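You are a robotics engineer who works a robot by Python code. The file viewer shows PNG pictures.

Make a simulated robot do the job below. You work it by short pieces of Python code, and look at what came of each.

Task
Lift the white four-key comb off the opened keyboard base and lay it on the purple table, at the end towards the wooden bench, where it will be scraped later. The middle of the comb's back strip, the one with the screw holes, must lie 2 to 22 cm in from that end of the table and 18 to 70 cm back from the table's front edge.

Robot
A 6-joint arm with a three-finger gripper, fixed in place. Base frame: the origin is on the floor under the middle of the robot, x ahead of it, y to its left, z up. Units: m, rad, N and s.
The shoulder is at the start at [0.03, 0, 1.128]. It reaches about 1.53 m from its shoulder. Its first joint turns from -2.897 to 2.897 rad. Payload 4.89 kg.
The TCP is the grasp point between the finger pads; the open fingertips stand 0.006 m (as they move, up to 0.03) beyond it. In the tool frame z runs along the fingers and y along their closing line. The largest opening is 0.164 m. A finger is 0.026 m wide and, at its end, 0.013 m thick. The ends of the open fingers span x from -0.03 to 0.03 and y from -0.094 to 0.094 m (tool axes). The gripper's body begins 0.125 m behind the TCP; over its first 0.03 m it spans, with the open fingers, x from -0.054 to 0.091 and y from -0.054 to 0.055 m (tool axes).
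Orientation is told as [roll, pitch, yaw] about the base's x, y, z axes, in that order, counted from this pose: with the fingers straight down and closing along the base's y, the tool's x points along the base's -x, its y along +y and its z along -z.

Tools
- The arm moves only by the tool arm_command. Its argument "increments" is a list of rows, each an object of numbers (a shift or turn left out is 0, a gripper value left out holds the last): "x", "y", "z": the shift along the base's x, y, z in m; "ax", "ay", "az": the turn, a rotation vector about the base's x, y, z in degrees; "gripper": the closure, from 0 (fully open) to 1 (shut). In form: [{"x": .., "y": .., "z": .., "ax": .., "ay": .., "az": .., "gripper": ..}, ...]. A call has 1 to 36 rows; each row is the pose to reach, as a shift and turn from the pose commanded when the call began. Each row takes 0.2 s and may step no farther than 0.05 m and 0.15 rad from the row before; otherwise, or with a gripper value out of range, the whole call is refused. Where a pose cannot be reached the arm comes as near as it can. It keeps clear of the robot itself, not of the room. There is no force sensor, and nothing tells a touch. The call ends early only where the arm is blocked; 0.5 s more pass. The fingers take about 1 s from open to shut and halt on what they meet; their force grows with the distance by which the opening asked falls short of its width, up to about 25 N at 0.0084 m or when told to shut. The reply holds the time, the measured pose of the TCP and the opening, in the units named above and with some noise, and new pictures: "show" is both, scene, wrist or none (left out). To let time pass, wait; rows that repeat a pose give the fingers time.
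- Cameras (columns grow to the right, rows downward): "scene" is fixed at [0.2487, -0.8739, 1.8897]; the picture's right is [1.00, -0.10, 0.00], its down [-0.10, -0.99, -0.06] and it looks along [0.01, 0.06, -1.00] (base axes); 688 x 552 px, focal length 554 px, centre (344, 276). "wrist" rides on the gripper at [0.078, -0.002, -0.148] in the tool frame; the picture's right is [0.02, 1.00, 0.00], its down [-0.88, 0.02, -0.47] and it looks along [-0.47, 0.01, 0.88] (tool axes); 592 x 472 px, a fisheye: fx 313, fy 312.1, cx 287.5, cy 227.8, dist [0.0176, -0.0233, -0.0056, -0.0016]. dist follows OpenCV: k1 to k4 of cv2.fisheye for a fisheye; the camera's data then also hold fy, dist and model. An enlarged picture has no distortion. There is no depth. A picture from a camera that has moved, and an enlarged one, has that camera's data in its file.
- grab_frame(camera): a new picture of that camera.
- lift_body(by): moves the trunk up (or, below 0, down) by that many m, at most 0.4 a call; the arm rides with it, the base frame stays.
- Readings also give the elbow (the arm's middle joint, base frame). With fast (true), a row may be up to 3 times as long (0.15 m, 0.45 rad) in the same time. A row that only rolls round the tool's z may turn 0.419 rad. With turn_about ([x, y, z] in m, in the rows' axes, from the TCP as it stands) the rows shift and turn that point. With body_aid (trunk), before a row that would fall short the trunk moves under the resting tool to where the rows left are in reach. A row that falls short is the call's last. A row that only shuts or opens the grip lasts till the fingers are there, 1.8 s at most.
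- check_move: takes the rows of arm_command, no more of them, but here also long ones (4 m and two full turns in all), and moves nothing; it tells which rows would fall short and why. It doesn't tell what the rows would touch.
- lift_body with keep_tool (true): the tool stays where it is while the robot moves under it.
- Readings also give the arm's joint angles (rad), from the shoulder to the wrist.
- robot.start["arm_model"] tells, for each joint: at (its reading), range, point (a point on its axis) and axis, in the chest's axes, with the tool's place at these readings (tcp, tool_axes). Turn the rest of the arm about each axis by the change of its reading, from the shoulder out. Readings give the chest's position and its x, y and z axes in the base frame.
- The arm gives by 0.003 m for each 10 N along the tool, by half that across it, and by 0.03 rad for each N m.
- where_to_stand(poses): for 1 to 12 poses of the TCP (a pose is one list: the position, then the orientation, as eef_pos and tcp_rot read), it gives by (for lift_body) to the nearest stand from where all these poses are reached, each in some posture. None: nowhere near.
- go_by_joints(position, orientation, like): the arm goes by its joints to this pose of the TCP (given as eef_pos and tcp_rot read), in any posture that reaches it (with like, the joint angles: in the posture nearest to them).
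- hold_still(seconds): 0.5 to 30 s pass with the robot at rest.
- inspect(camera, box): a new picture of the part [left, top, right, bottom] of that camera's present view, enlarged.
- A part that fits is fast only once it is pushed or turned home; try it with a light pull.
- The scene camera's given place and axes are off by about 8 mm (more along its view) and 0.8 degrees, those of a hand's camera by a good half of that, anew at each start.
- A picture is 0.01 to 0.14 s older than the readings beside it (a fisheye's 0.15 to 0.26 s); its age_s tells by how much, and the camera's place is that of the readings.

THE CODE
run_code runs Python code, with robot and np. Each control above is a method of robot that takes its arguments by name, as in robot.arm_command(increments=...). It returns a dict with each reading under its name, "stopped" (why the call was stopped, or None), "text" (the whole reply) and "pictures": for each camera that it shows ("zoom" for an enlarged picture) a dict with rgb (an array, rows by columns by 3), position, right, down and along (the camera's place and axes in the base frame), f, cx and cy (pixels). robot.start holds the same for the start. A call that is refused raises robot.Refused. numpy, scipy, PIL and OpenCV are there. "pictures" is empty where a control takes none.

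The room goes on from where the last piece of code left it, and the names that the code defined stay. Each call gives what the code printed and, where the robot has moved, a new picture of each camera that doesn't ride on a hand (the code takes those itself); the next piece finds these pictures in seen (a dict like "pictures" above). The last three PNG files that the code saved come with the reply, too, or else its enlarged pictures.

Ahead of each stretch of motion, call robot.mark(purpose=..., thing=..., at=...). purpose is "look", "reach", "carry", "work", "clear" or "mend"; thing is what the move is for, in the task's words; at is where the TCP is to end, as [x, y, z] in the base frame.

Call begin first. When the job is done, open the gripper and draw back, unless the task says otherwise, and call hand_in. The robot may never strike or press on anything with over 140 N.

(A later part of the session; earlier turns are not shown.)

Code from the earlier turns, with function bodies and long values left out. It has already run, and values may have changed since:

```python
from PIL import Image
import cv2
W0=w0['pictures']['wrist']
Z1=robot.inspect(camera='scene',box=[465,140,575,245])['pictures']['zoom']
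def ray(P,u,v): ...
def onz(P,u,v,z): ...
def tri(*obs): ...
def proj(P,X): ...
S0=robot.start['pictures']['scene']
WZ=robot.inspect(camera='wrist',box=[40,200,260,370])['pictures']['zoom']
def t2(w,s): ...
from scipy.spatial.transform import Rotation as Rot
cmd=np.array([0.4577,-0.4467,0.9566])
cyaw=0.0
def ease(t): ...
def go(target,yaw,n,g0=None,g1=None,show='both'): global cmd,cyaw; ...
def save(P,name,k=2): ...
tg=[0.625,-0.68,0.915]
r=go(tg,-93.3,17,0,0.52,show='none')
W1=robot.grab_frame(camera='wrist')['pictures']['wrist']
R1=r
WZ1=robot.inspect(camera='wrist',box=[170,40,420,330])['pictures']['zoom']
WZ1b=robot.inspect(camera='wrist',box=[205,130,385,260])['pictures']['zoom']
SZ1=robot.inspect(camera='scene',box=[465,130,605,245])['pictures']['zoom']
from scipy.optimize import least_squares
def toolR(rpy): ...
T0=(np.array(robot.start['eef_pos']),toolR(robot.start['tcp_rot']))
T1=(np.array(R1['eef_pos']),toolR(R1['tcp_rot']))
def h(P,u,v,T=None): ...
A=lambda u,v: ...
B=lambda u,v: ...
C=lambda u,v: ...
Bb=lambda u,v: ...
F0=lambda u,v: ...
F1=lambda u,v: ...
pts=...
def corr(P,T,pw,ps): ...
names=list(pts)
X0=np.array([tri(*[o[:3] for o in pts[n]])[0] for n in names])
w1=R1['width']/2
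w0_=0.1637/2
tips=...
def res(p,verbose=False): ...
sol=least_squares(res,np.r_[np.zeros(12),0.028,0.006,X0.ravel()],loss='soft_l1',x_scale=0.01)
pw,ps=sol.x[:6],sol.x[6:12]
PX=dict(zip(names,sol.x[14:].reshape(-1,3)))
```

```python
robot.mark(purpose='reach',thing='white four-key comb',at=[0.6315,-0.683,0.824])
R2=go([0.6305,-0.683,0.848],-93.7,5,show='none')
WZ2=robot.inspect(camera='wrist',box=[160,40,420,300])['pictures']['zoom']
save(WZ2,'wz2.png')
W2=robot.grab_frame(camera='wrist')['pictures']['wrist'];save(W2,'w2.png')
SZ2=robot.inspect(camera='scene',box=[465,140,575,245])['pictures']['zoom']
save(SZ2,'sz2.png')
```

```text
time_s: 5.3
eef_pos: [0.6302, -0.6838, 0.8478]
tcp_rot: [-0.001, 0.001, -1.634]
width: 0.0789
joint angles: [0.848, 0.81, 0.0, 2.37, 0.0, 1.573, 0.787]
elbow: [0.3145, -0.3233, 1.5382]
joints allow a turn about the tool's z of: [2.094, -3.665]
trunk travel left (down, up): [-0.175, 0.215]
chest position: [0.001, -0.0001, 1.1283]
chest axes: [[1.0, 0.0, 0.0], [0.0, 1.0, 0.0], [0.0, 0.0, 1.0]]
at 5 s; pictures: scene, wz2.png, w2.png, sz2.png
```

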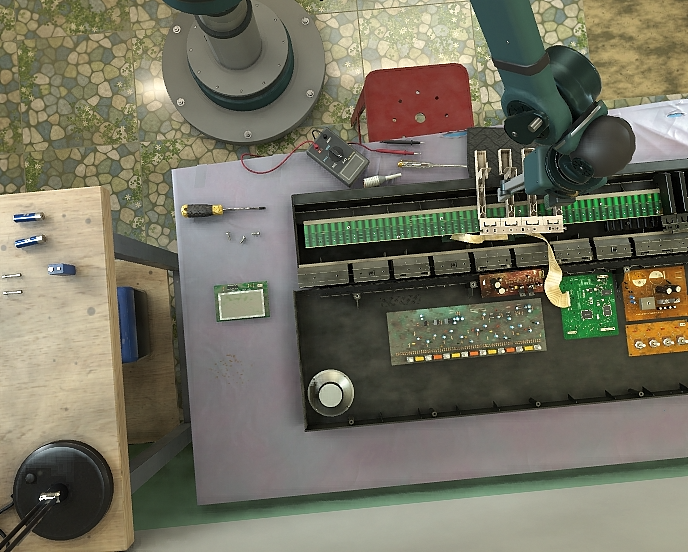

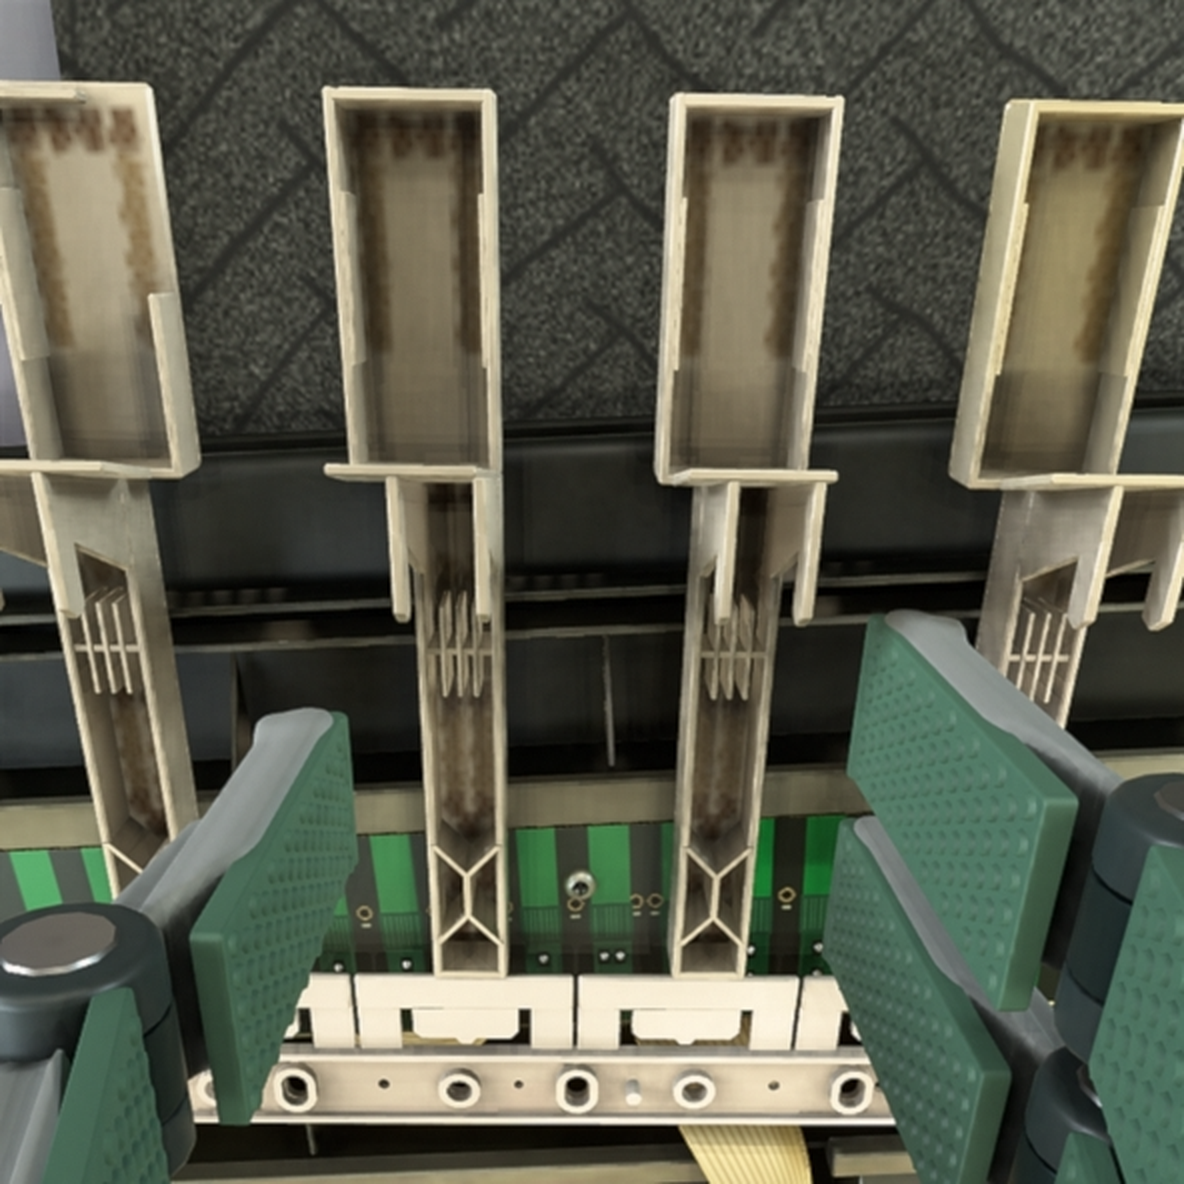

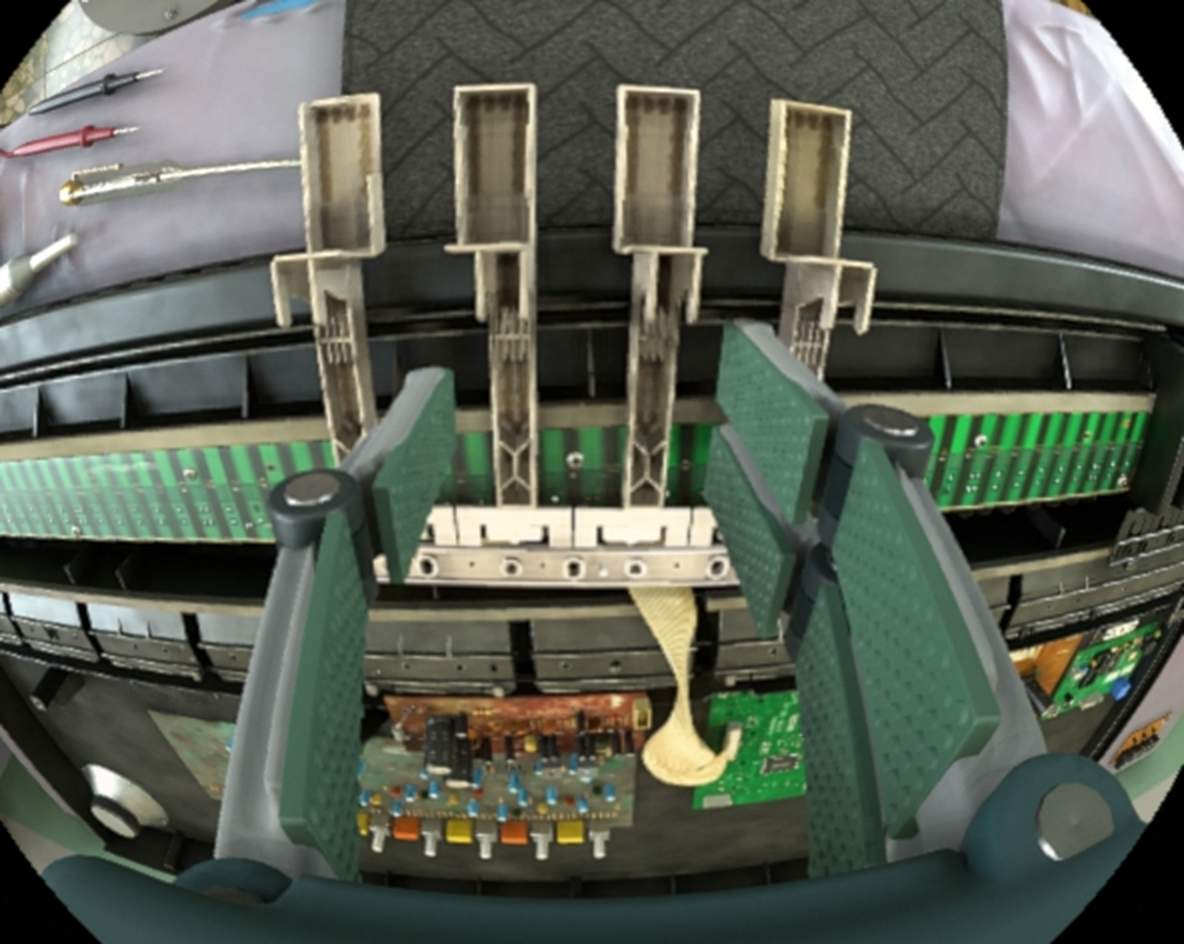

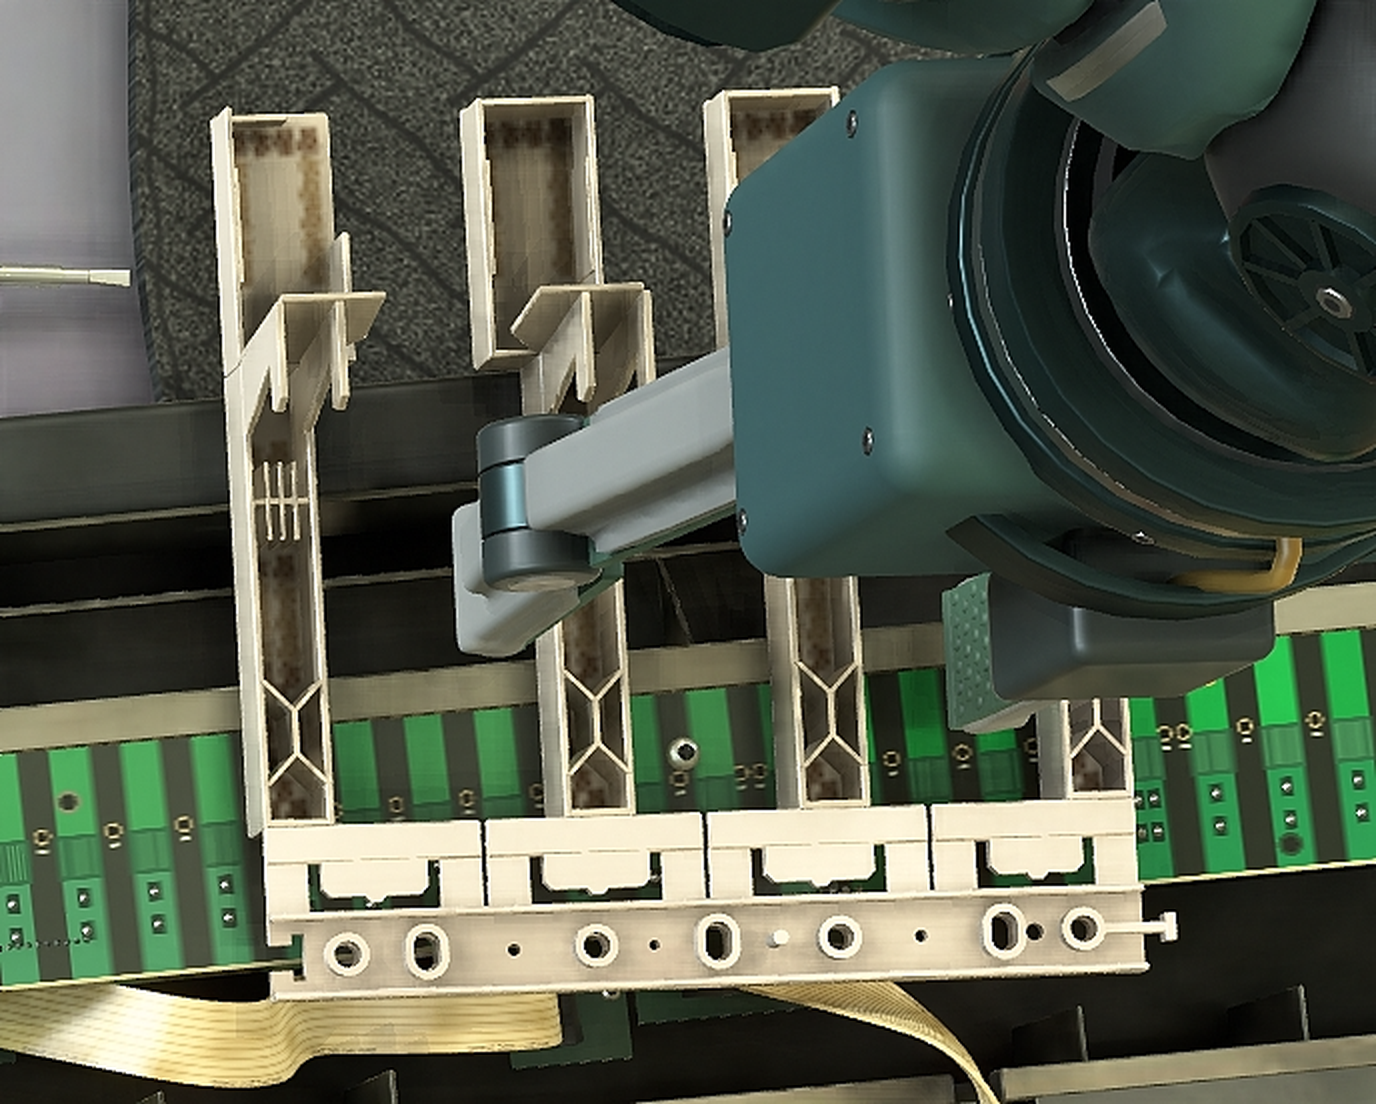

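```python
T2=(np.array(R2['eef_pos']),toolR(R2['tcp_rot']))
D=lambda u,v:h(WZ2,u,v,T2); F2=lambda u,v:h(W2,u,v,T2)
add={'hole2':D(295,1088),'hole3':D(459,1089),'hole4':D(577,1090),'hole5':D(695,1090),'screw':D(579,885),'X2':D(468,896),'X3':D(715,897),
'grid1':D(107,648),'grid2':D(459,653),'grid3':D(732,655),'grid4':D(1040,658),'k2b':D(494,93),'k3b':D(841,99),'k4a':D(1032,104),'hook3e':D(803,621),'hook4e':D(1157,624),
'screwL':F2(190,474),'screwR':F2(981,441),'pcbcorner':F2(1123,481),'red':F2(137,129),'black':F2(162,71),'cap':F2(70,193),'nozzle':F2(74,240)}
for k,v in add.items(): pts[k].append(v)
tp={'a':[(B(799,743),T1),(D(841,820),T2),(h(SZ1,873,556),T1),(h(SZ2,943,590),T2)],'b':[(B(783,870),T1),(D(824,955),T2),(h(SZ1,881,685),T1),(h(SZ2,950,727),T2)]}
def res2(p,verbose=False):
    out=list(res(p[:-6],verbose))
    for x,k in zip(p[-6:].reshape(2,3),'ab'):
        for (P,u,v,T),TT in tp[k]:
            e=(proj(corr(P,T,p[:6],p[6:12]),TT[0]+TT[1]@x)-[u,v])/P['f']/(0.003 if T is not None else 0.001)
            out+=list(e)
            if verbose: print(k,e)
    return np.array(out)
sol2=least_squares(res2,np.r_[sol.x,-0.004,0.039,0.027,-0.03,0.039,0.027],loss='soft_l1',x_scale=0.01)
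res2(sol2.x,True)
pw,ps=sol2.x[:6],sol2.x[6:12];print(pw,ps,sol2.x[12:14],sol2.x[-6:])
PX=dict(zip(names,sol2.x[14:-6].reshape(-1,3)))
for n in names: print(n,PX[n], T2[1].T@(PX[n]-T2[0]))
cw=corr(WZ2,T2,pw,ps)
for n,uv in dict(s2o=(430,846),s3o=(757,848),s2o2=(437,975),s3o2=(746,976),s2o3=(421,600),s3o3=(779,600)).items():
    X=onz(cw,uv[0]/2,uv[1]/2,PX['X2'][2]);print(n,X,T2[1].T@(X-T2[0]))
```

```text
res matc [0.979  1.5006]
res matc [-1.8838  1.028 ]
tip 0.013 -0.03945 [-1.544  -1.7115]
tip -0.013 -0.03945 [-0.9625  0.5366]
tip 0.03 0.03945 [ 0.6317 -1.6955]
tip 0.004 0.03945 [ 0.1747 -0.1204]
tip -0.004 0.03945 [ 0.6553 -0.5252]
tip -0.03 0.03945 [ 0.4036 -0.1077]
tip 0.013 -0.08185 [0.0023 0.0767]
tip -0.013 -0.08185 [-0.1462  0.1795]
tip 0.03 0.08185 [-1.5097  0.0389]
tip 0.004 0.08185 [-1.2833  1.5249]
tip -0.004 0.08185 [-0.977   0.2579]
tip -0.03 0.08185 [-1.5712  1.2024]
a [ 2.948  -2.6444]
a [-1.2268  2.7662]
a [ 0.3236 -0.7995]
a [-0.8733  1.0837]
b [ 2.493  -3.1245]
b [-1.5687  2.6397]
b [ 0.4604 -0.5056]
b [-0.7466  0.6599]
[-0.0033 -0.0028  0.0029 -0.0114  0.0105  0.0015] [-0.0024 -0.0014  0.0313 -0.007  -0.0022 -0.0025] [0.0227 0.0059] [-0.0078  0.0431  0.0333 -0.0339  0.0429  0.0326]
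hole2 [ 0.5703 -0.7514  0.8046] [-0.0713 -0.0555  0.0432]
brown [ 0.5083 -0.7136  0.7902] [-0.0375 -0.1197  0.0577]
grid3 [ 0.6565 -0.6675  0.8009] [0.0179 0.0253 0.0468]
grid4 [ 0.7083 -0.6708  0.8008] [0.0179 0.0771 0.047 ]
grid2 [ 0.6109 -0.6648  0.8017] [ 0.0177 -0.0204  0.0461]
grid1 [ 0.5528 -0.6611  0.8015] [ 0.0177 -0.0786  0.0464]
k2b [ 0.6225 -0.5872  0.7998] [ 0.0959 -0.0137  0.0481]
k3b [ 0.6705 -0.59    0.799 ] [0.0961 0.0343 0.0488]
k4b [ 0.7202 -0.593   0.7969] [0.0962 0.0841 0.051 ]
k4a [ 0.6964 -0.5918  0.8008] [0.096  0.0603 0.0471]
hook4e [ 0.715  -0.6584  0.8249] [0.0307 0.0831 0.0229]
hook3e [ 0.6632 -0.6551  0.8265] [0.0307 0.0311 0.0213]
hole3 [ 0.6028 -0.7537  0.8037] [-0.0715 -0.0229  0.044 ]
hole4 [ 0.6263 -0.7552  0.8037] [-0.0715  0.0007  0.044 ]
hole5 [ 0.65   -0.7567  0.8034] [-0.0715  0.0244  0.0443]
screw [ 0.6287 -0.716   0.7899] [-0.0322  0.0006  0.0579]
X2 [ 0.6083 -0.7107  0.802 ] [-0.0283 -0.0201  0.0458]
X3 [ 0.6537 -0.7129  0.8027] [-0.0276  0.0254  0.045 ]
screwL [ 0.4685 -0.7137  0.7918] [-0.0401 -0.1595  0.0561]
screwR [ 0.8007 -0.7165  0.7875] [-0.022   0.1723  0.0601]
pcbcorner [ 0.9255 -0.7491  0.7808] [-0.0466  0.2989  0.0666]
red [ 0.4472 -0.5664  0.7496] [ 0.1056 -0.1899  0.0985]
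black [ 0.4637 -0.5439  0.7504] [ 0.129  -0.1749  0.0977]
cap [ 0.4014 -0.5841  0.7531] [ 0.0849 -0.2345  0.095 ]
matc [ 0.8266 -0.5146  0.7443] [0.1812 0.1854 0.1035]
nozzle [ 0.3995 -0.6077  0.7523] [ 0.0613 -0.2349  0.0958]
s2o [ 0.6024 -0.6999  0.802 ] [-0.0179 -0.0266  0.0458]
s3o [ 0.6614 -0.7033  0.802 ] [-0.0175  0.0325  0.0458]
s2o2 [ 0.6009 -0.7273  0.802 ] [-0.0453 -0.0264  0.0458]
s3o2 [ 0.66   -0.7306  0.802 ] [-0.0449  0.0328  0.0457]
s2o3 [ 0.6056 -0.6555  0.802 ] [ 0.0267 -0.0263  0.0459]
s3o3 [ 0.6639 -0.6583  0.802 ] [0.0276 0.032  0.0458]
at 5 s; pictures: none, as the robot has not moved
```

```python
for P in (WZ,WZ1,WZ1b,WZ2,W1,W2): print(P['rgb'].shape,{a:b for a,b in P.items() if a not in('rgb','dist')})
for (P,u,v,T),W in [(B(799,743),W1),(D(841,820),W2),(B(783,870),W1),(D(824,955),W2),(B(826,553),W1),(D(868,617),W2),(B(343,650),W1),(D(345,716),W2)]:
    o,d=ray(P,u,v);print(T[1].T@(o-T[0]),T[1].T@d,proj(W,o+d)*2)
def undist(W,P):
    H,Wd=P['rgb'].shape[:2]
    u,v=np.meshgrid(np.arange(Wd),np.arange(H));x=(u-P['cx'])/P['f'];y=(v-P['cy'])/P['f']
    r=np.hypot(x,y)+1e-9;th=np.arctan(r);k=W['dist'];td=th*(1+k[0]*th**2+k[1]*th**4+k[2]*th**6+k[3]*th**8)
    return cv2.remap(W['rgb'],(W['cx']+W['f']*td*x/r).astype('f4'),(W['cy']+W['fy']*td*y/r).astype('f4'),cv2.INTER_CUBIC)
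for W,P,n in((W1,WZ1,'a'),(W2,WZ2,'b')):
    U=undist(W,P)
    g1=cv2.cvtColor(U,cv2.COLOR_RGB2GRAY).astype('f4');g2=cv2.cvtColor(P['rgb'],cv2.COLOR_RGB2GRAY).astype('f4')
    print(cv2.phaseCorrelate(g1,g2))
    Image.fromarray(np.dstack([g1,g2,g2]).astype('u1')).resize((1184,1184)).save('cmp'+n+'.png')
```

```text
(592, 592, 3) {'position': array([ 0.3785, -0.4495,  1.1048]), 'right': array([-0.0217,  0.9998, -0.0016]), 'down': array([0.8809, 0.0198, 0.4729]), 'along': array([ 0.4728,  0.0089, -0.8811]), 'f': 566.8, 'cx': 641.9, 'cy': 143.2, 'age_s': 0.197}
(592, 592, 3) {'position': array([ 0.6273, -0.6044,  1.0632]), 'right': array([ 0.9994, -0.0365, -0.002 ]), 'down': array([-0.0313, -0.8818,  0.4705]), 'along': array([-0.019 , -0.4701, -0.8824]), 'f': 538.2, 'cx': 277.8, 'cy': 397.2, 'age_s': 0.192}
(592, 592, 3) {'position': array([ 0.6273, -0.6044,  1.0632]), 'right': array([ 0.9994, -0.0365, -0.002 ]), 'down': array([-0.0313, -0.8818,  0.4705]), 'along': array([-0.019 , -0.4701, -0.8824]), 'f': 968.6, 'cx': 269.8, 'cy': 406.1, 'age_s': 0.192}
(592, 592, 3) {'position': array([ 0.6343, -0.6054,  0.9937]), 'right': array([ 0.9991, -0.0438, -0.0008]), 'down': array([-0.0382, -0.8802,  0.473 ]), 'along': array([-0.0214, -0.4725, -0.881 ]), 'f': 582.4, 'cx': 289.1, 'cy': 438.0, 'age_s': 0.172}
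(472, 592, 3) {'position': array([ 0.6273, -0.6044,  1.0632]), 'right': array([ 0.9994, -0.0365, -0.002 ]), 'down': array([-0.0313, -0.8818,  0.4705]), 'along': array([-0.019 , -0.4701, -0.8824]), 'f': 313.0, 'cx': 287.5, 'cy': 227.8, 'fy': 312.1, 'model': 'fisheye', 'age_s': 0.192}
(472, 592, 3) {'position': array([ 0.6343, -0.6054,  0.9937]), 'right': array([ 0.9991, -0.0438, -0.0008]), 'down': array([-0.0382, -0.8802,  0.473 ]), 'along': array([-0.0214, -0.4725, -0.881 ]), 'f': 313.0, 'cx': 287.5, 'cy': 227.8, 'fy': 312.1, 'model': 'fisheye', 'age_s': 0.172}
[ 0.0755 -0.0031 -0.1474] [-0.415   0.2263  0.8813] [714.213  426.2545]
[ 0.0786 -0.001  -0.1458] [-0.4162  0.2282  0.8802] [713.9694 426.0806]
[ 0.0755 -0.0031 -0.1474] [-0.5175  0.2142  0.8285] [705.2103 498.7395]
[ 0.0786 -0.001  -0.1458] [-0.5169  0.2163  0.8283] [705.1433 497.2967]
[ 0.0755 -0.0031 -0.1474] [-0.2558  0.241   0.9362] [726.9167 320.3347]
[ 0.0786 -0.001  -0.1458] [-0.2592  0.2413  0.9352] [725.6056 321.4221]
[ 0.0755 -0.0031 -0.1474] [-0.3479 -0.1876  0.9186] [453.4704 373.3157]
[ 0.0786 -0.001  -0.1458] [-0.3467 -0.1877  0.919 ] [451.9181 371.4012]
((0.7407657853292449, 0.7796820324424516), 0.8674804107666015)
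((0.7544532726126363, 0.6952507228282911), 0.7798237730238172)
at 5 s; pictures: cmpa.png, cmpb.png
```

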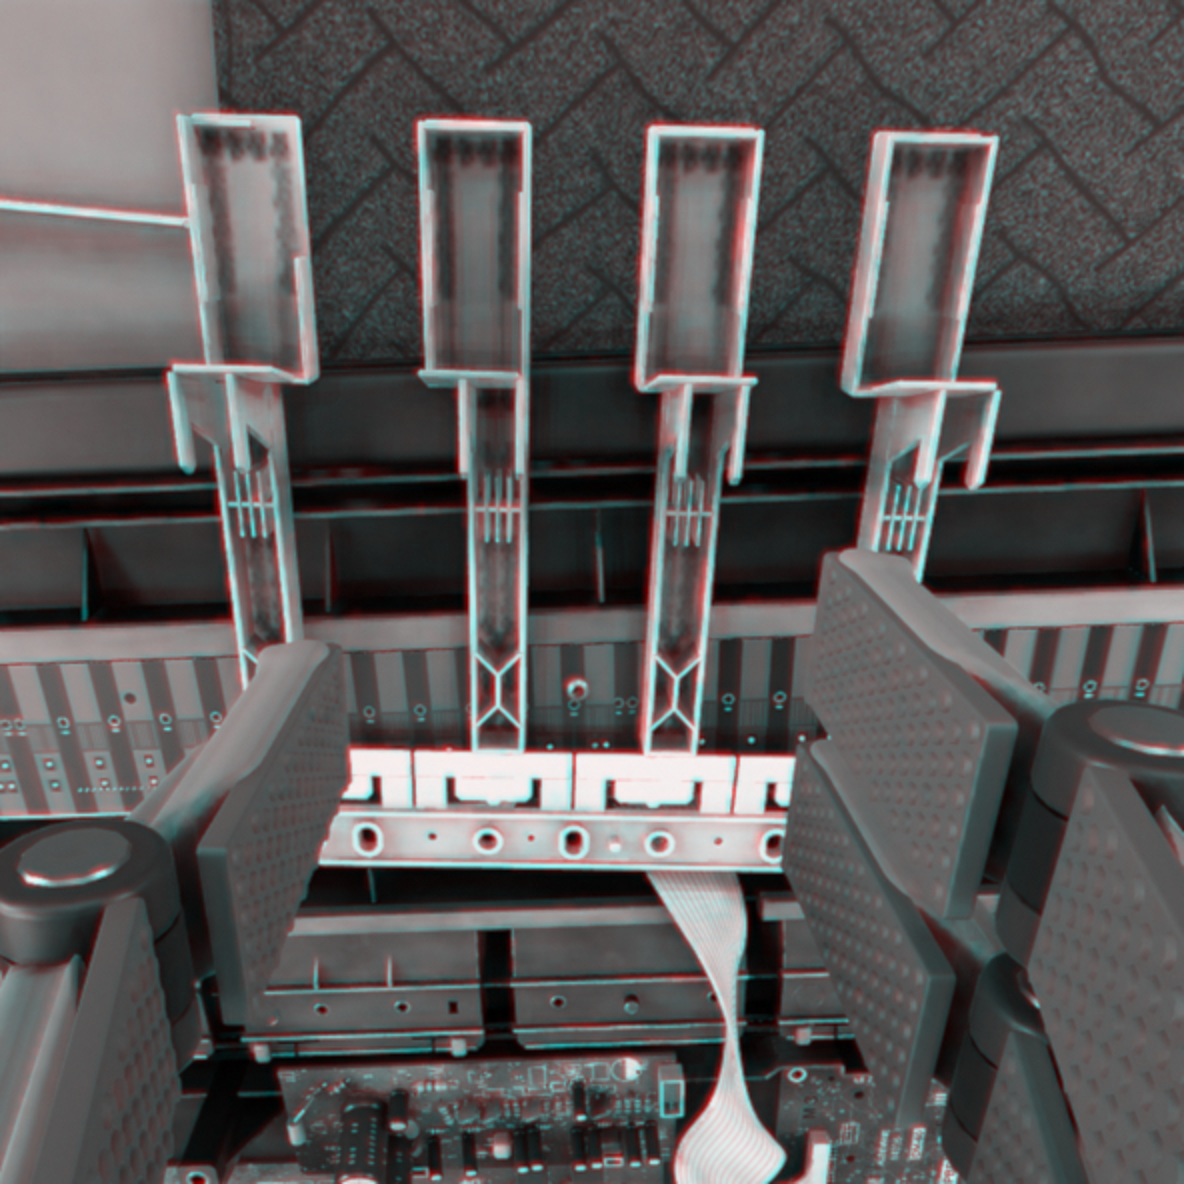

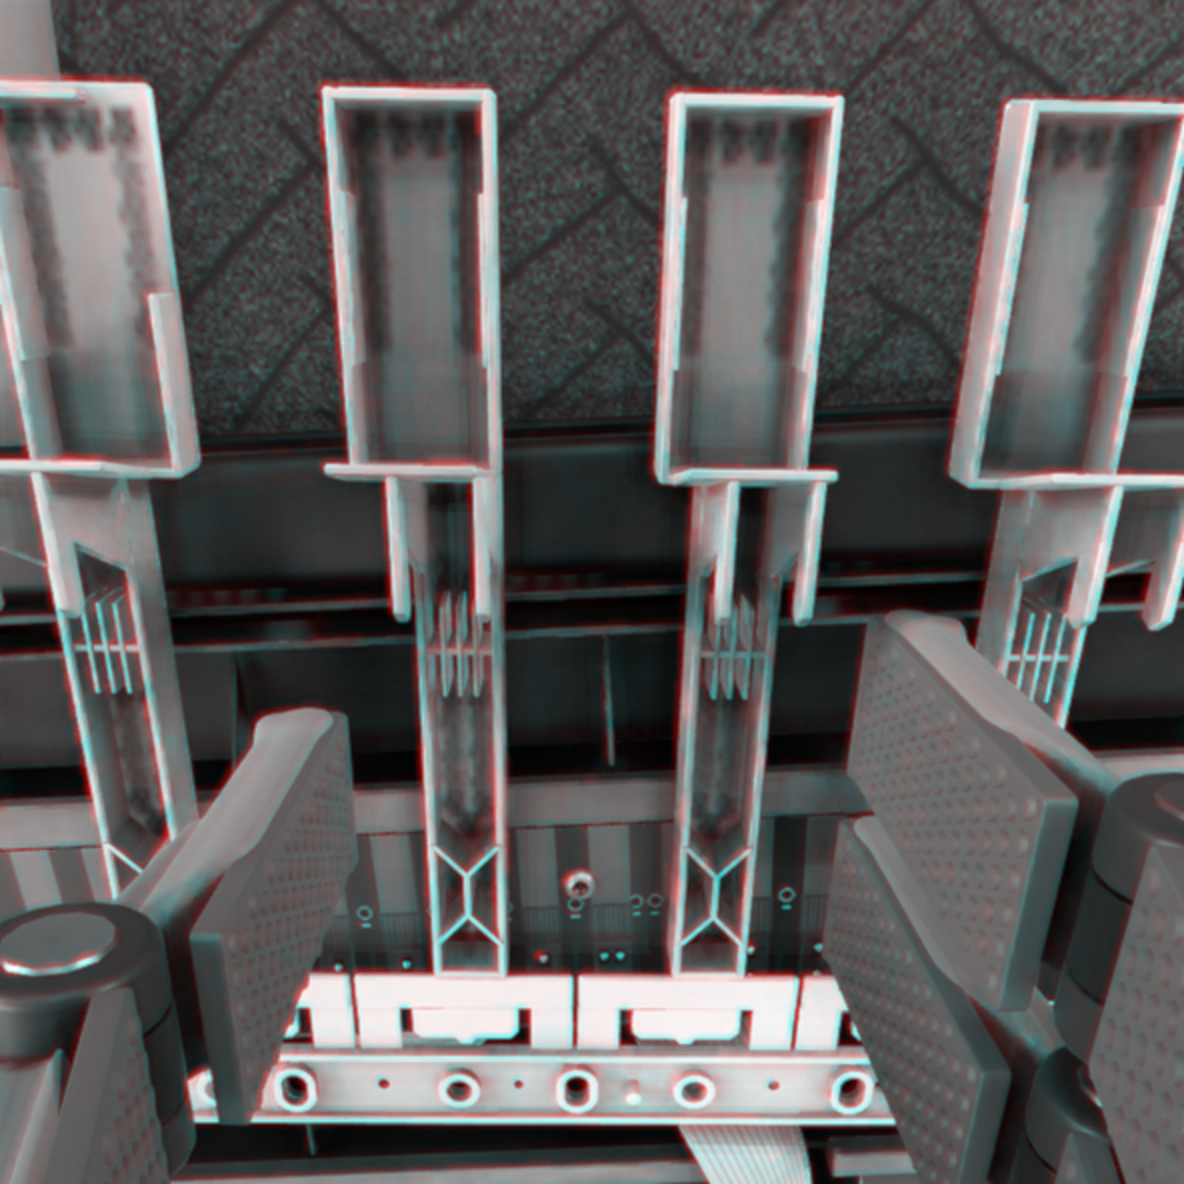

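```python
Ts=[(np.array([0.4577,-0.4467,0.9566])+[0.0005,0,0.0003],toolR([0,0,0])),(np.array([0.6258,-0.6799,0.9154]),toolR([0,0.001,-1.627])),(np.array([0.6306,-0.6834,0.8481]),toolR([0,0,-1.635]))]
Torig=[T0,T1,T2]
camR=Rot.from_matrix([T[1].T@np.c_[P['right'],P['down'],P['along']] for T,P in zip(Torig,(W0,W1,W2))]).mean().as_matrix()
camp=np.array([0.078,-0.002,-0.148])
print(camR.T,[T[1].T@(P['position']-T[0]) for T,P in zip(Torig,(W0,W1,W2))])
def idx(T): return [i for i,t in enumerate(Torig) if t is T][0]
def wcam(P,TT,pw):
    Q=dict(P);Rm=TT[1]@Rot.from_rotvec(pw[3:]).as_matrix()@camR
    Q['position']=TT[0]+TT[1]@(camp+pw[:3]);Q['right'],Q['down'],Q['along']=Rm.T
    return Q
def unpack(p):
    pw,ps=p[:6],p[6:12];dT=p[12:30].reshape(3,6)
    TT=[(t[0]+d[:3],Rot.from_rotvec(d[3:]).as_matrix()@t[1]) for t,d in zip(Ts,dT)]
    return pw,ps,dT,TT,p[30:36].reshape(2,3),p[36:38],p[38:].reshape(-1,3)
def res3(p,verbose=False):
    pw,ps,dT,TT,ab,ext,X=unpack(p);out=[];cache={}
    def cam(P,T):
        if id(P) not in cache: cache[id(P)]=corr(P,None,pw,ps) if T is None else wcam(P,TT[idx(T)],pw)
        return cache[id(P)]
    for n,x in zip(names,X):
        for P,u,v,T in pts[n]:
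            sg=(0.003 if P.get('model') else 0.0015) if T is not None else (0.0004 if P['f']>1000 else 0.002)
            e=(proj(cam(P,T),x)-[u-0.5,v-0.5])/P['f']/sg;out+=list(e)
            if verbose and np.abs(e).max()>1.5: print('res',n,e)
    for x,k in zip(ab,'ab'):
        for (P,u,v,T),T_ in tp[k]:
            t=TT[idx(T_)];e=(proj(cam(P,T),t[0]+t[1]@x)-[u-0.5,v-0.5])/P['f']/(0.003 if T is not None else 0.0008);out+=list(e)
            if verbose: print(k,e)
    for (x,y),(P,u,v,T),k in tips:
        t=TT[idx(T)];e=(proj(cam(P,T),t[0]+t[1]@[x,y,ext[k]])-[u-0.5,v-0.5])/P['f']/0.008;out+=list(e)
        if verbose: print('tip',x,y,e)
    out+=list(pw[:3]/0.003)+list(pw[3:]/0.006)+list(ps[:3]/[0.006,0.006,0.012])+list(ps[3:]/0.01)+[(ext[1]-0.006)/0.002]
    out+=list((dT/np.array([.0006]*3+[.0015]*3)).ravel())
    out+=list(((ab-[[-0.004,w1,ext[0]],[-0.03,w1,ext[0]]])/0.0015).ravel())
    return np.array(out)
sol3=least_squares(res3,np.r_[np.zeros(30),-0.004,0.039,0.027,-0.03,0.039,0.027,0.027,0.006,sol.x[14:]],loss='soft_l1',x_scale=0.01,max_nfev=60)
res3(sol3.x,True)
pw,ps,dT,TT,ab,ext,X=unpack(sol3.x);print(pw,ps,dT,ab,ext,sep='\n')
PX=dict(zip(names,X))
for n in names: print(n,PX[n], TT[2][1].T@(PX[n]-TT[2][0]))
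cw=wcam(WZ2,TT[2],pw)
for n,uv in dict(s2o=(430,846),s3o=(757,848),s2o2=(437,975),s3o2=(746,976),s2o3=(421,600),s3o3=(779,600)).items():
    X_=onz(cw,uv[0]/2-.5,uv[1]/2-.5,PX['X2'][2]);print(n,X_,TT[2][1].T@(X_-TT[2][0]))
```

```text
[[ 0.0199  0.9998  0.0015]
 [-0.8809  0.0182 -0.473 ]
 [-0.473   0.0081  0.8811]] [array([ 0.0792, -0.0027, -0.1482]), array([ 0.0755, -0.0031, -0.1474]), array([ 0.0786, -0.001 , -0.1458])]
a [0.0804 0.1319]
a [0.2255 0.2168]
a [-0.3448 -0.7023]
a [-0.2938  0.0273]
b [-0.0752 -0.3791]
b [-0.0199  0.4012]
b [-0.0285  0.0135]
b [ 0.015  -0.2018]
tip 0.013 -0.03945 [ 0.0188 -0.6686]
tip -0.013 -0.03945 [0.3475 0.4159]
tip 0.03 0.03945 [-0.1877 -0.1332]
tip 0.004 0.03945 [-0.469   0.3729]
tip -0.004 0.03945 [-0.0921 -0.1147]
tip -0.03 0.03945 [-0.2338 -0.3357]
tip 0.013 -0.08185 [ 0.6643 -0.1888]
tip -0.013 -0.08185 [ 0.6185 -0.1235]
tip 0.03 0.08185 [-0.1375 -0.1981]
tip 0.004 0.08185 [-0.0342  0.8996]
tip -0.004 0.08185 [ 0.176  -0.0596]
tip -0.03 0.08185 [-0.3283  0.6113]
[-0.0014 -0.0043  0.0029 -0.0102  0.0016  0.0012]
[-0.      0.0018  0.0104 -0.0047 -0.0069  0.0009]
[[ 0.0001 -0.     -0.0004  0.0008  0.0002 -0.0003]
 [-0.0006 -0.0005  0.0001  0.0002  0.0014 -0.    ]
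 [ 0.0005  0.0005  0.0003 -0.0003 -0.0007  0.0004]]
[[-0.0045  0.0398  0.0273]
 [-0.0304  0.0398  0.0267]]
[0.0267 0.0052]
hole2 [ 0.5693 -0.7475  0.8116] [-0.0684 -0.0575  0.0368]
brown [ 0.5086 -0.7105  0.7965] [-0.0354 -0.1205  0.0518]
grid3 [ 0.6538 -0.6651  0.8084] [0.0192 0.0215 0.0401]
grid4 [ 0.704  -0.6681  0.809 ] [0.0195 0.0718 0.0395]
grid2 [ 0.6092 -0.6625  0.8088] [ 0.0189 -0.0231  0.0395]
grid1 [ 0.5523 -0.659   0.8085] [ 0.0188 -0.0801  0.0398]
k2b [ 0.6206 -0.5867  0.8064] [ 0.0954 -0.0166  0.042 ]
k3b [ 0.6674 -0.5894  0.8064] [0.0956 0.0302 0.042 ]
k4b [ 0.7153 -0.5922  0.8055] [0.0959 0.0783 0.043 ]
k4a [ 0.6925 -0.5912  0.8082] [0.0954 0.0555 0.0402]
hook4e [ 0.7107 -0.6558  0.8323] [0.0321 0.0777 0.0162]
hook3e [ 0.6604 -0.6528  0.8331] [0.0319 0.0273 0.0154]
hole3 [ 0.6013 -0.7495  0.8115] [-0.0683 -0.0255  0.0369]
hole4 [ 0.6243 -0.7508  0.8116] [-0.0682 -0.0024  0.0369]
hole5 [ 0.6474 -0.7522  0.8114] [-0.0681  0.0207  0.0371]
screw [ 0.6266 -0.7125  0.7979] [-0.0298 -0.0026  0.0505]
X2 [ 0.6068 -0.7074  0.8095] [-0.026  -0.0227  0.0389]
X3 [ 0.6511 -0.7094  0.8104] [-0.0252  0.0217  0.0381]
screwL [ 0.4688 -0.7106  0.7983] [-0.038  -0.1603  0.05  ]
screwR [ 0.7936 -0.7124  0.7968] [-0.0191  0.164   0.0518]
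pcbcorner [ 0.9047 -0.7389  0.798 ] [-0.0385  0.2766  0.0507]
red [ 0.448  -0.566   0.7564] [ 0.105  -0.1902  0.0919]
black [ 0.4644 -0.544   0.7571] [ 0.128  -0.1753  0.0911]
cap [ 0.4032 -0.5834  0.7602] [ 0.0848 -0.2338  0.088 ]
matc [ 0.8175 -0.5162  0.7553] [0.1783 0.1754 0.0932]
nozzle [ 0.4011 -0.6066  0.7593] [ 0.0615 -0.2344  0.0889]
s2o [ 0.6009 -0.697   0.8095] [-0.016  -0.0293  0.0389]
s3o [ 0.6586 -0.7003  0.8095] [-0.0156  0.0286  0.039 ]
s2o2 [ 0.5993 -0.724   0.8095] [-0.043  -0.0291  0.0389]
s3o2 [ 0.6573 -0.7272  0.8095] [-0.0425  0.0289  0.039 ]
s2o3 [ 0.6041 -0.6534  0.8095] [ 0.0277 -0.0289  0.0389]
s3o3 [ 0.6609 -0.6561  0.8095] [0.0286 0.0281 0.039 ]
at 5 s; pictures: none, as the robot has not moved
```

```python
robot.mark(purpose='reach',thing='white four-key comb',at=[0.6305,-0.683,0.8285])
rows=[dict(z=-0.006),dict(z=-0.015),dict(z=-0.0195),dict(z=-0.0195,gripper=0.60),dict(z=-0.0195,gripper=0.68)]
R3=robot.arm_command(increments=rows);print(R3['text'])
cmd=cmd+[0,0,-0.0195]
WZ3=robot.inspect(camera='wrist',box=[160,40,420,300])['pictures']['zoom']
save(WZ3,'wz3.png')
SZ3=robot.inspect(camera='scene',box=[465,140,575,245])['pictures']['zoom']
save(SZ3,'sz3.png')
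```

```text
time_s: 7.4
eef_pos: [0.6306, -0.6822, 0.8303]
tcp_rot: [0.001, 0.001, -1.634]
width: 0.058
joint angles: [0.85, 0.829, 0.0, 2.395, 0.0, 1.571, 0.785]
elbow: [0.3182, -0.33, 1.5279]
joints allow a turn about the tool's z of: [2.094, -3.665]
trunk travel left (down, up): [-0.175, 0.215]
chest position: [0.001, -0.0001, 1.1283]
chest axes: [[1.0, 0.0, 0.0], [0.0, 1.0, 0.0], [0.0, 0.0, 1.0]]
at 7 s; pictures: scene, wz3.png, sz3.png
```

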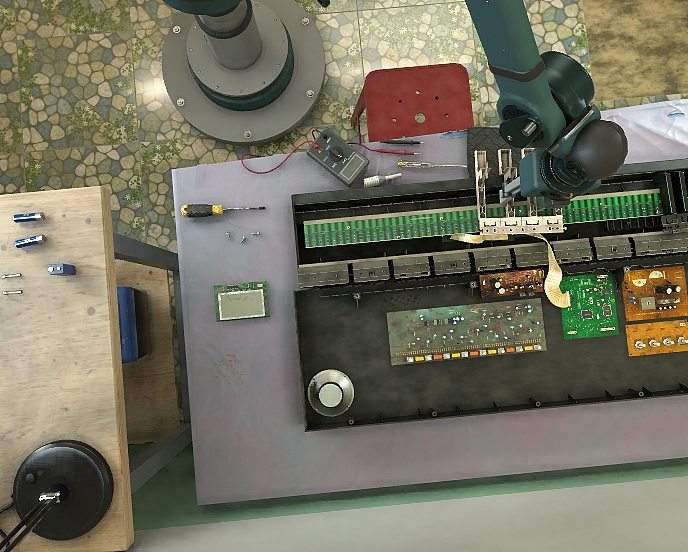

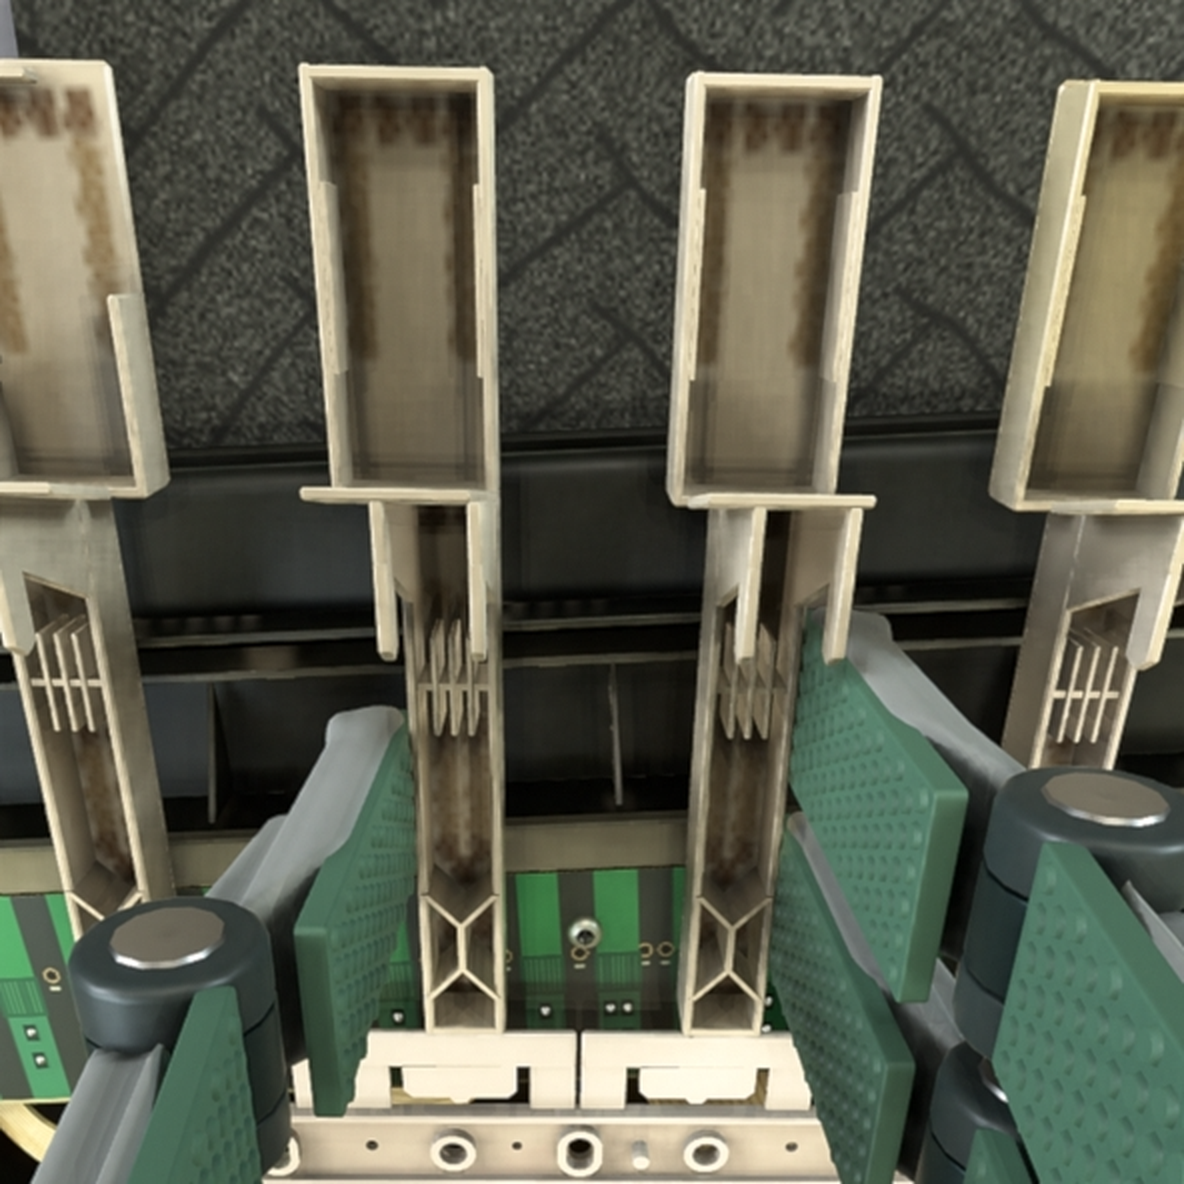

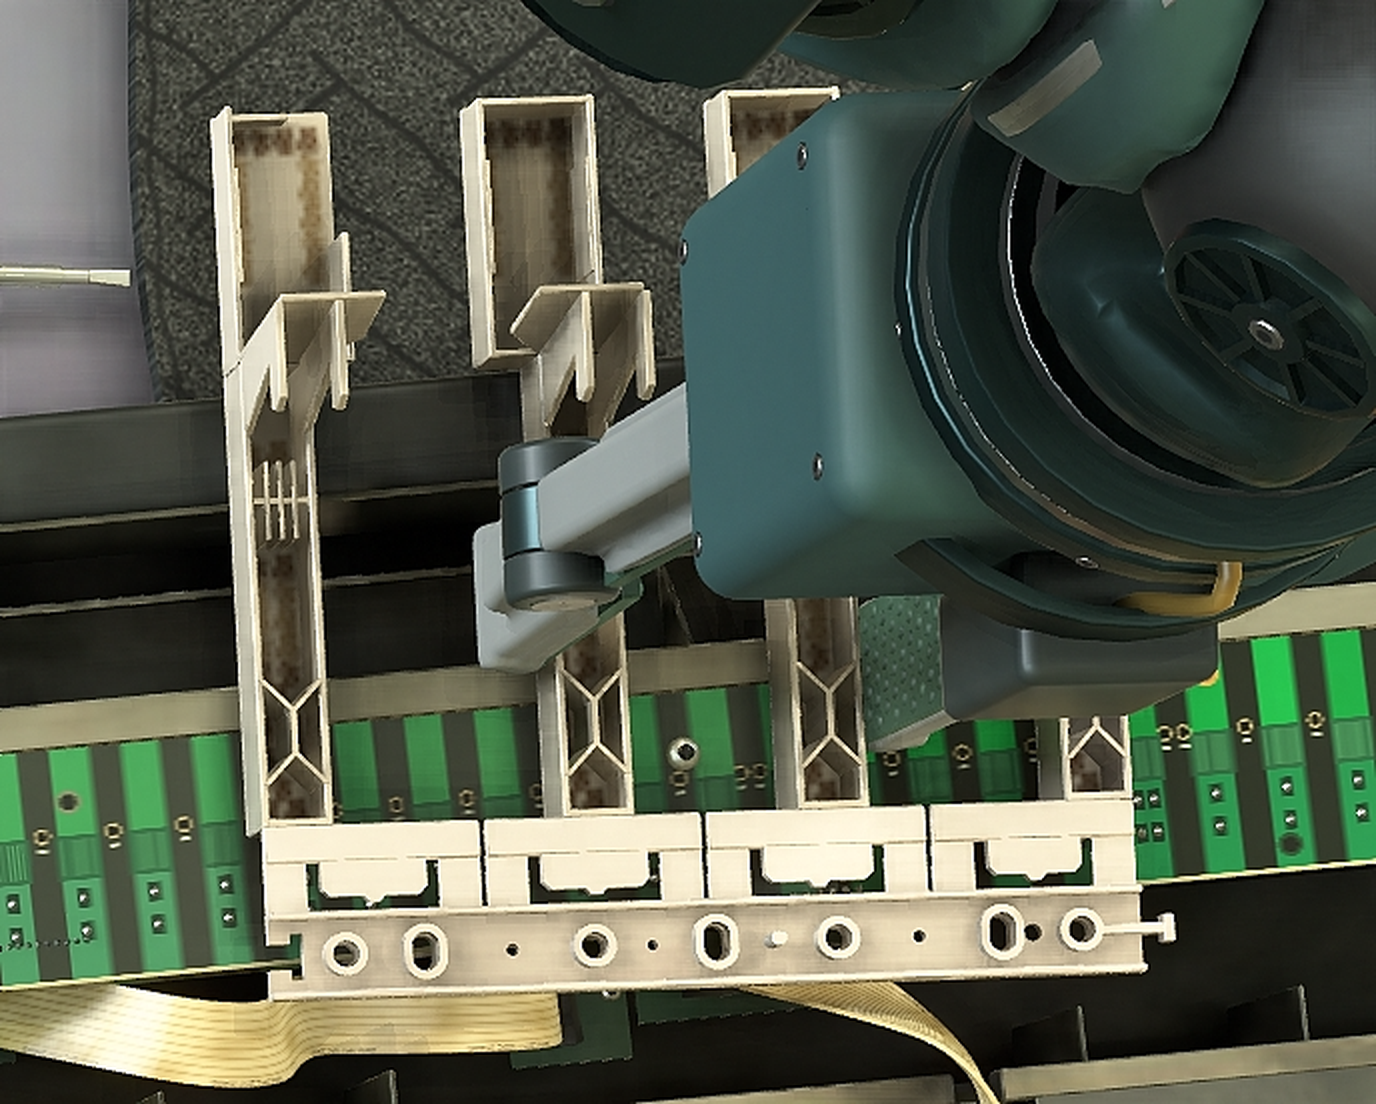

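```python
Sc=corr(S0,None,pw,ps)
for n,uv in dict(FL=(172,169),BL=(197,504),Fr=(350,147),Br=(688,461),lcdBL=(216,321),lcdBR=(270,317),lidBL=(305,432),lidFL=(294,292),crumb=(230,370)).items():
    print(n,onz(Sc,*uv,0.753))
robot.mark(purpose='carry',thing='white four-key comb',at=[0.04,-0.985,0.785])
R4=go(cmd+[0,0,0.065],cyaw,5,show='none')
WZ4=robot.inspect(camera='wrist',box=[160,40,420,300])['pictures']['zoom']
save(WZ4,'wz4.png')
W4=robot.grab_frame(camera='wrist')['pictures']['wrist'];save(W4,'w4.png')
```

```text
FL [-0.0735 -0.5483  0.753 ]
BL [-0.0765 -1.2372  0.753 ]
Fr [ 0.302  -0.5365  0.753 ]
Br [ 0.927  -1.2496  0.753 ]
lcdBL [-0.008  -0.8732  0.753 ]
lcdBR [ 0.1034 -0.8757  0.753 ]
lidBL [ 0.1538 -1.1155  0.753 ]
lidFL [ 0.1573 -0.829   0.753 ]
crumb [ 0.0123 -0.9758  0.753 ]
time_s: 8.9
eef_pos: [0.63, -0.6852, 0.8945]
tcp_rot: [0.001, 0.001, -1.634]
width: 0.058
joint angles: [0.85, 0.754, 0.0, 2.309, 0.0, 1.571, 0.785]
elbow: [0.3007, -0.3045, 1.561]
joints allow a turn about the tool's z of: [2.094, -3.665]
trunk travel left (down, up): [-0.175, 0.215]
chest position: [0.001, -0.0001, 1.1283]
chest axes: [[1.0, 0.0, 0.0], [0.0, 1.0, 0.0], [0.0, 0.0, 1.0]]
at 9 s; pictures: scene, wz4.png, w4.png
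```

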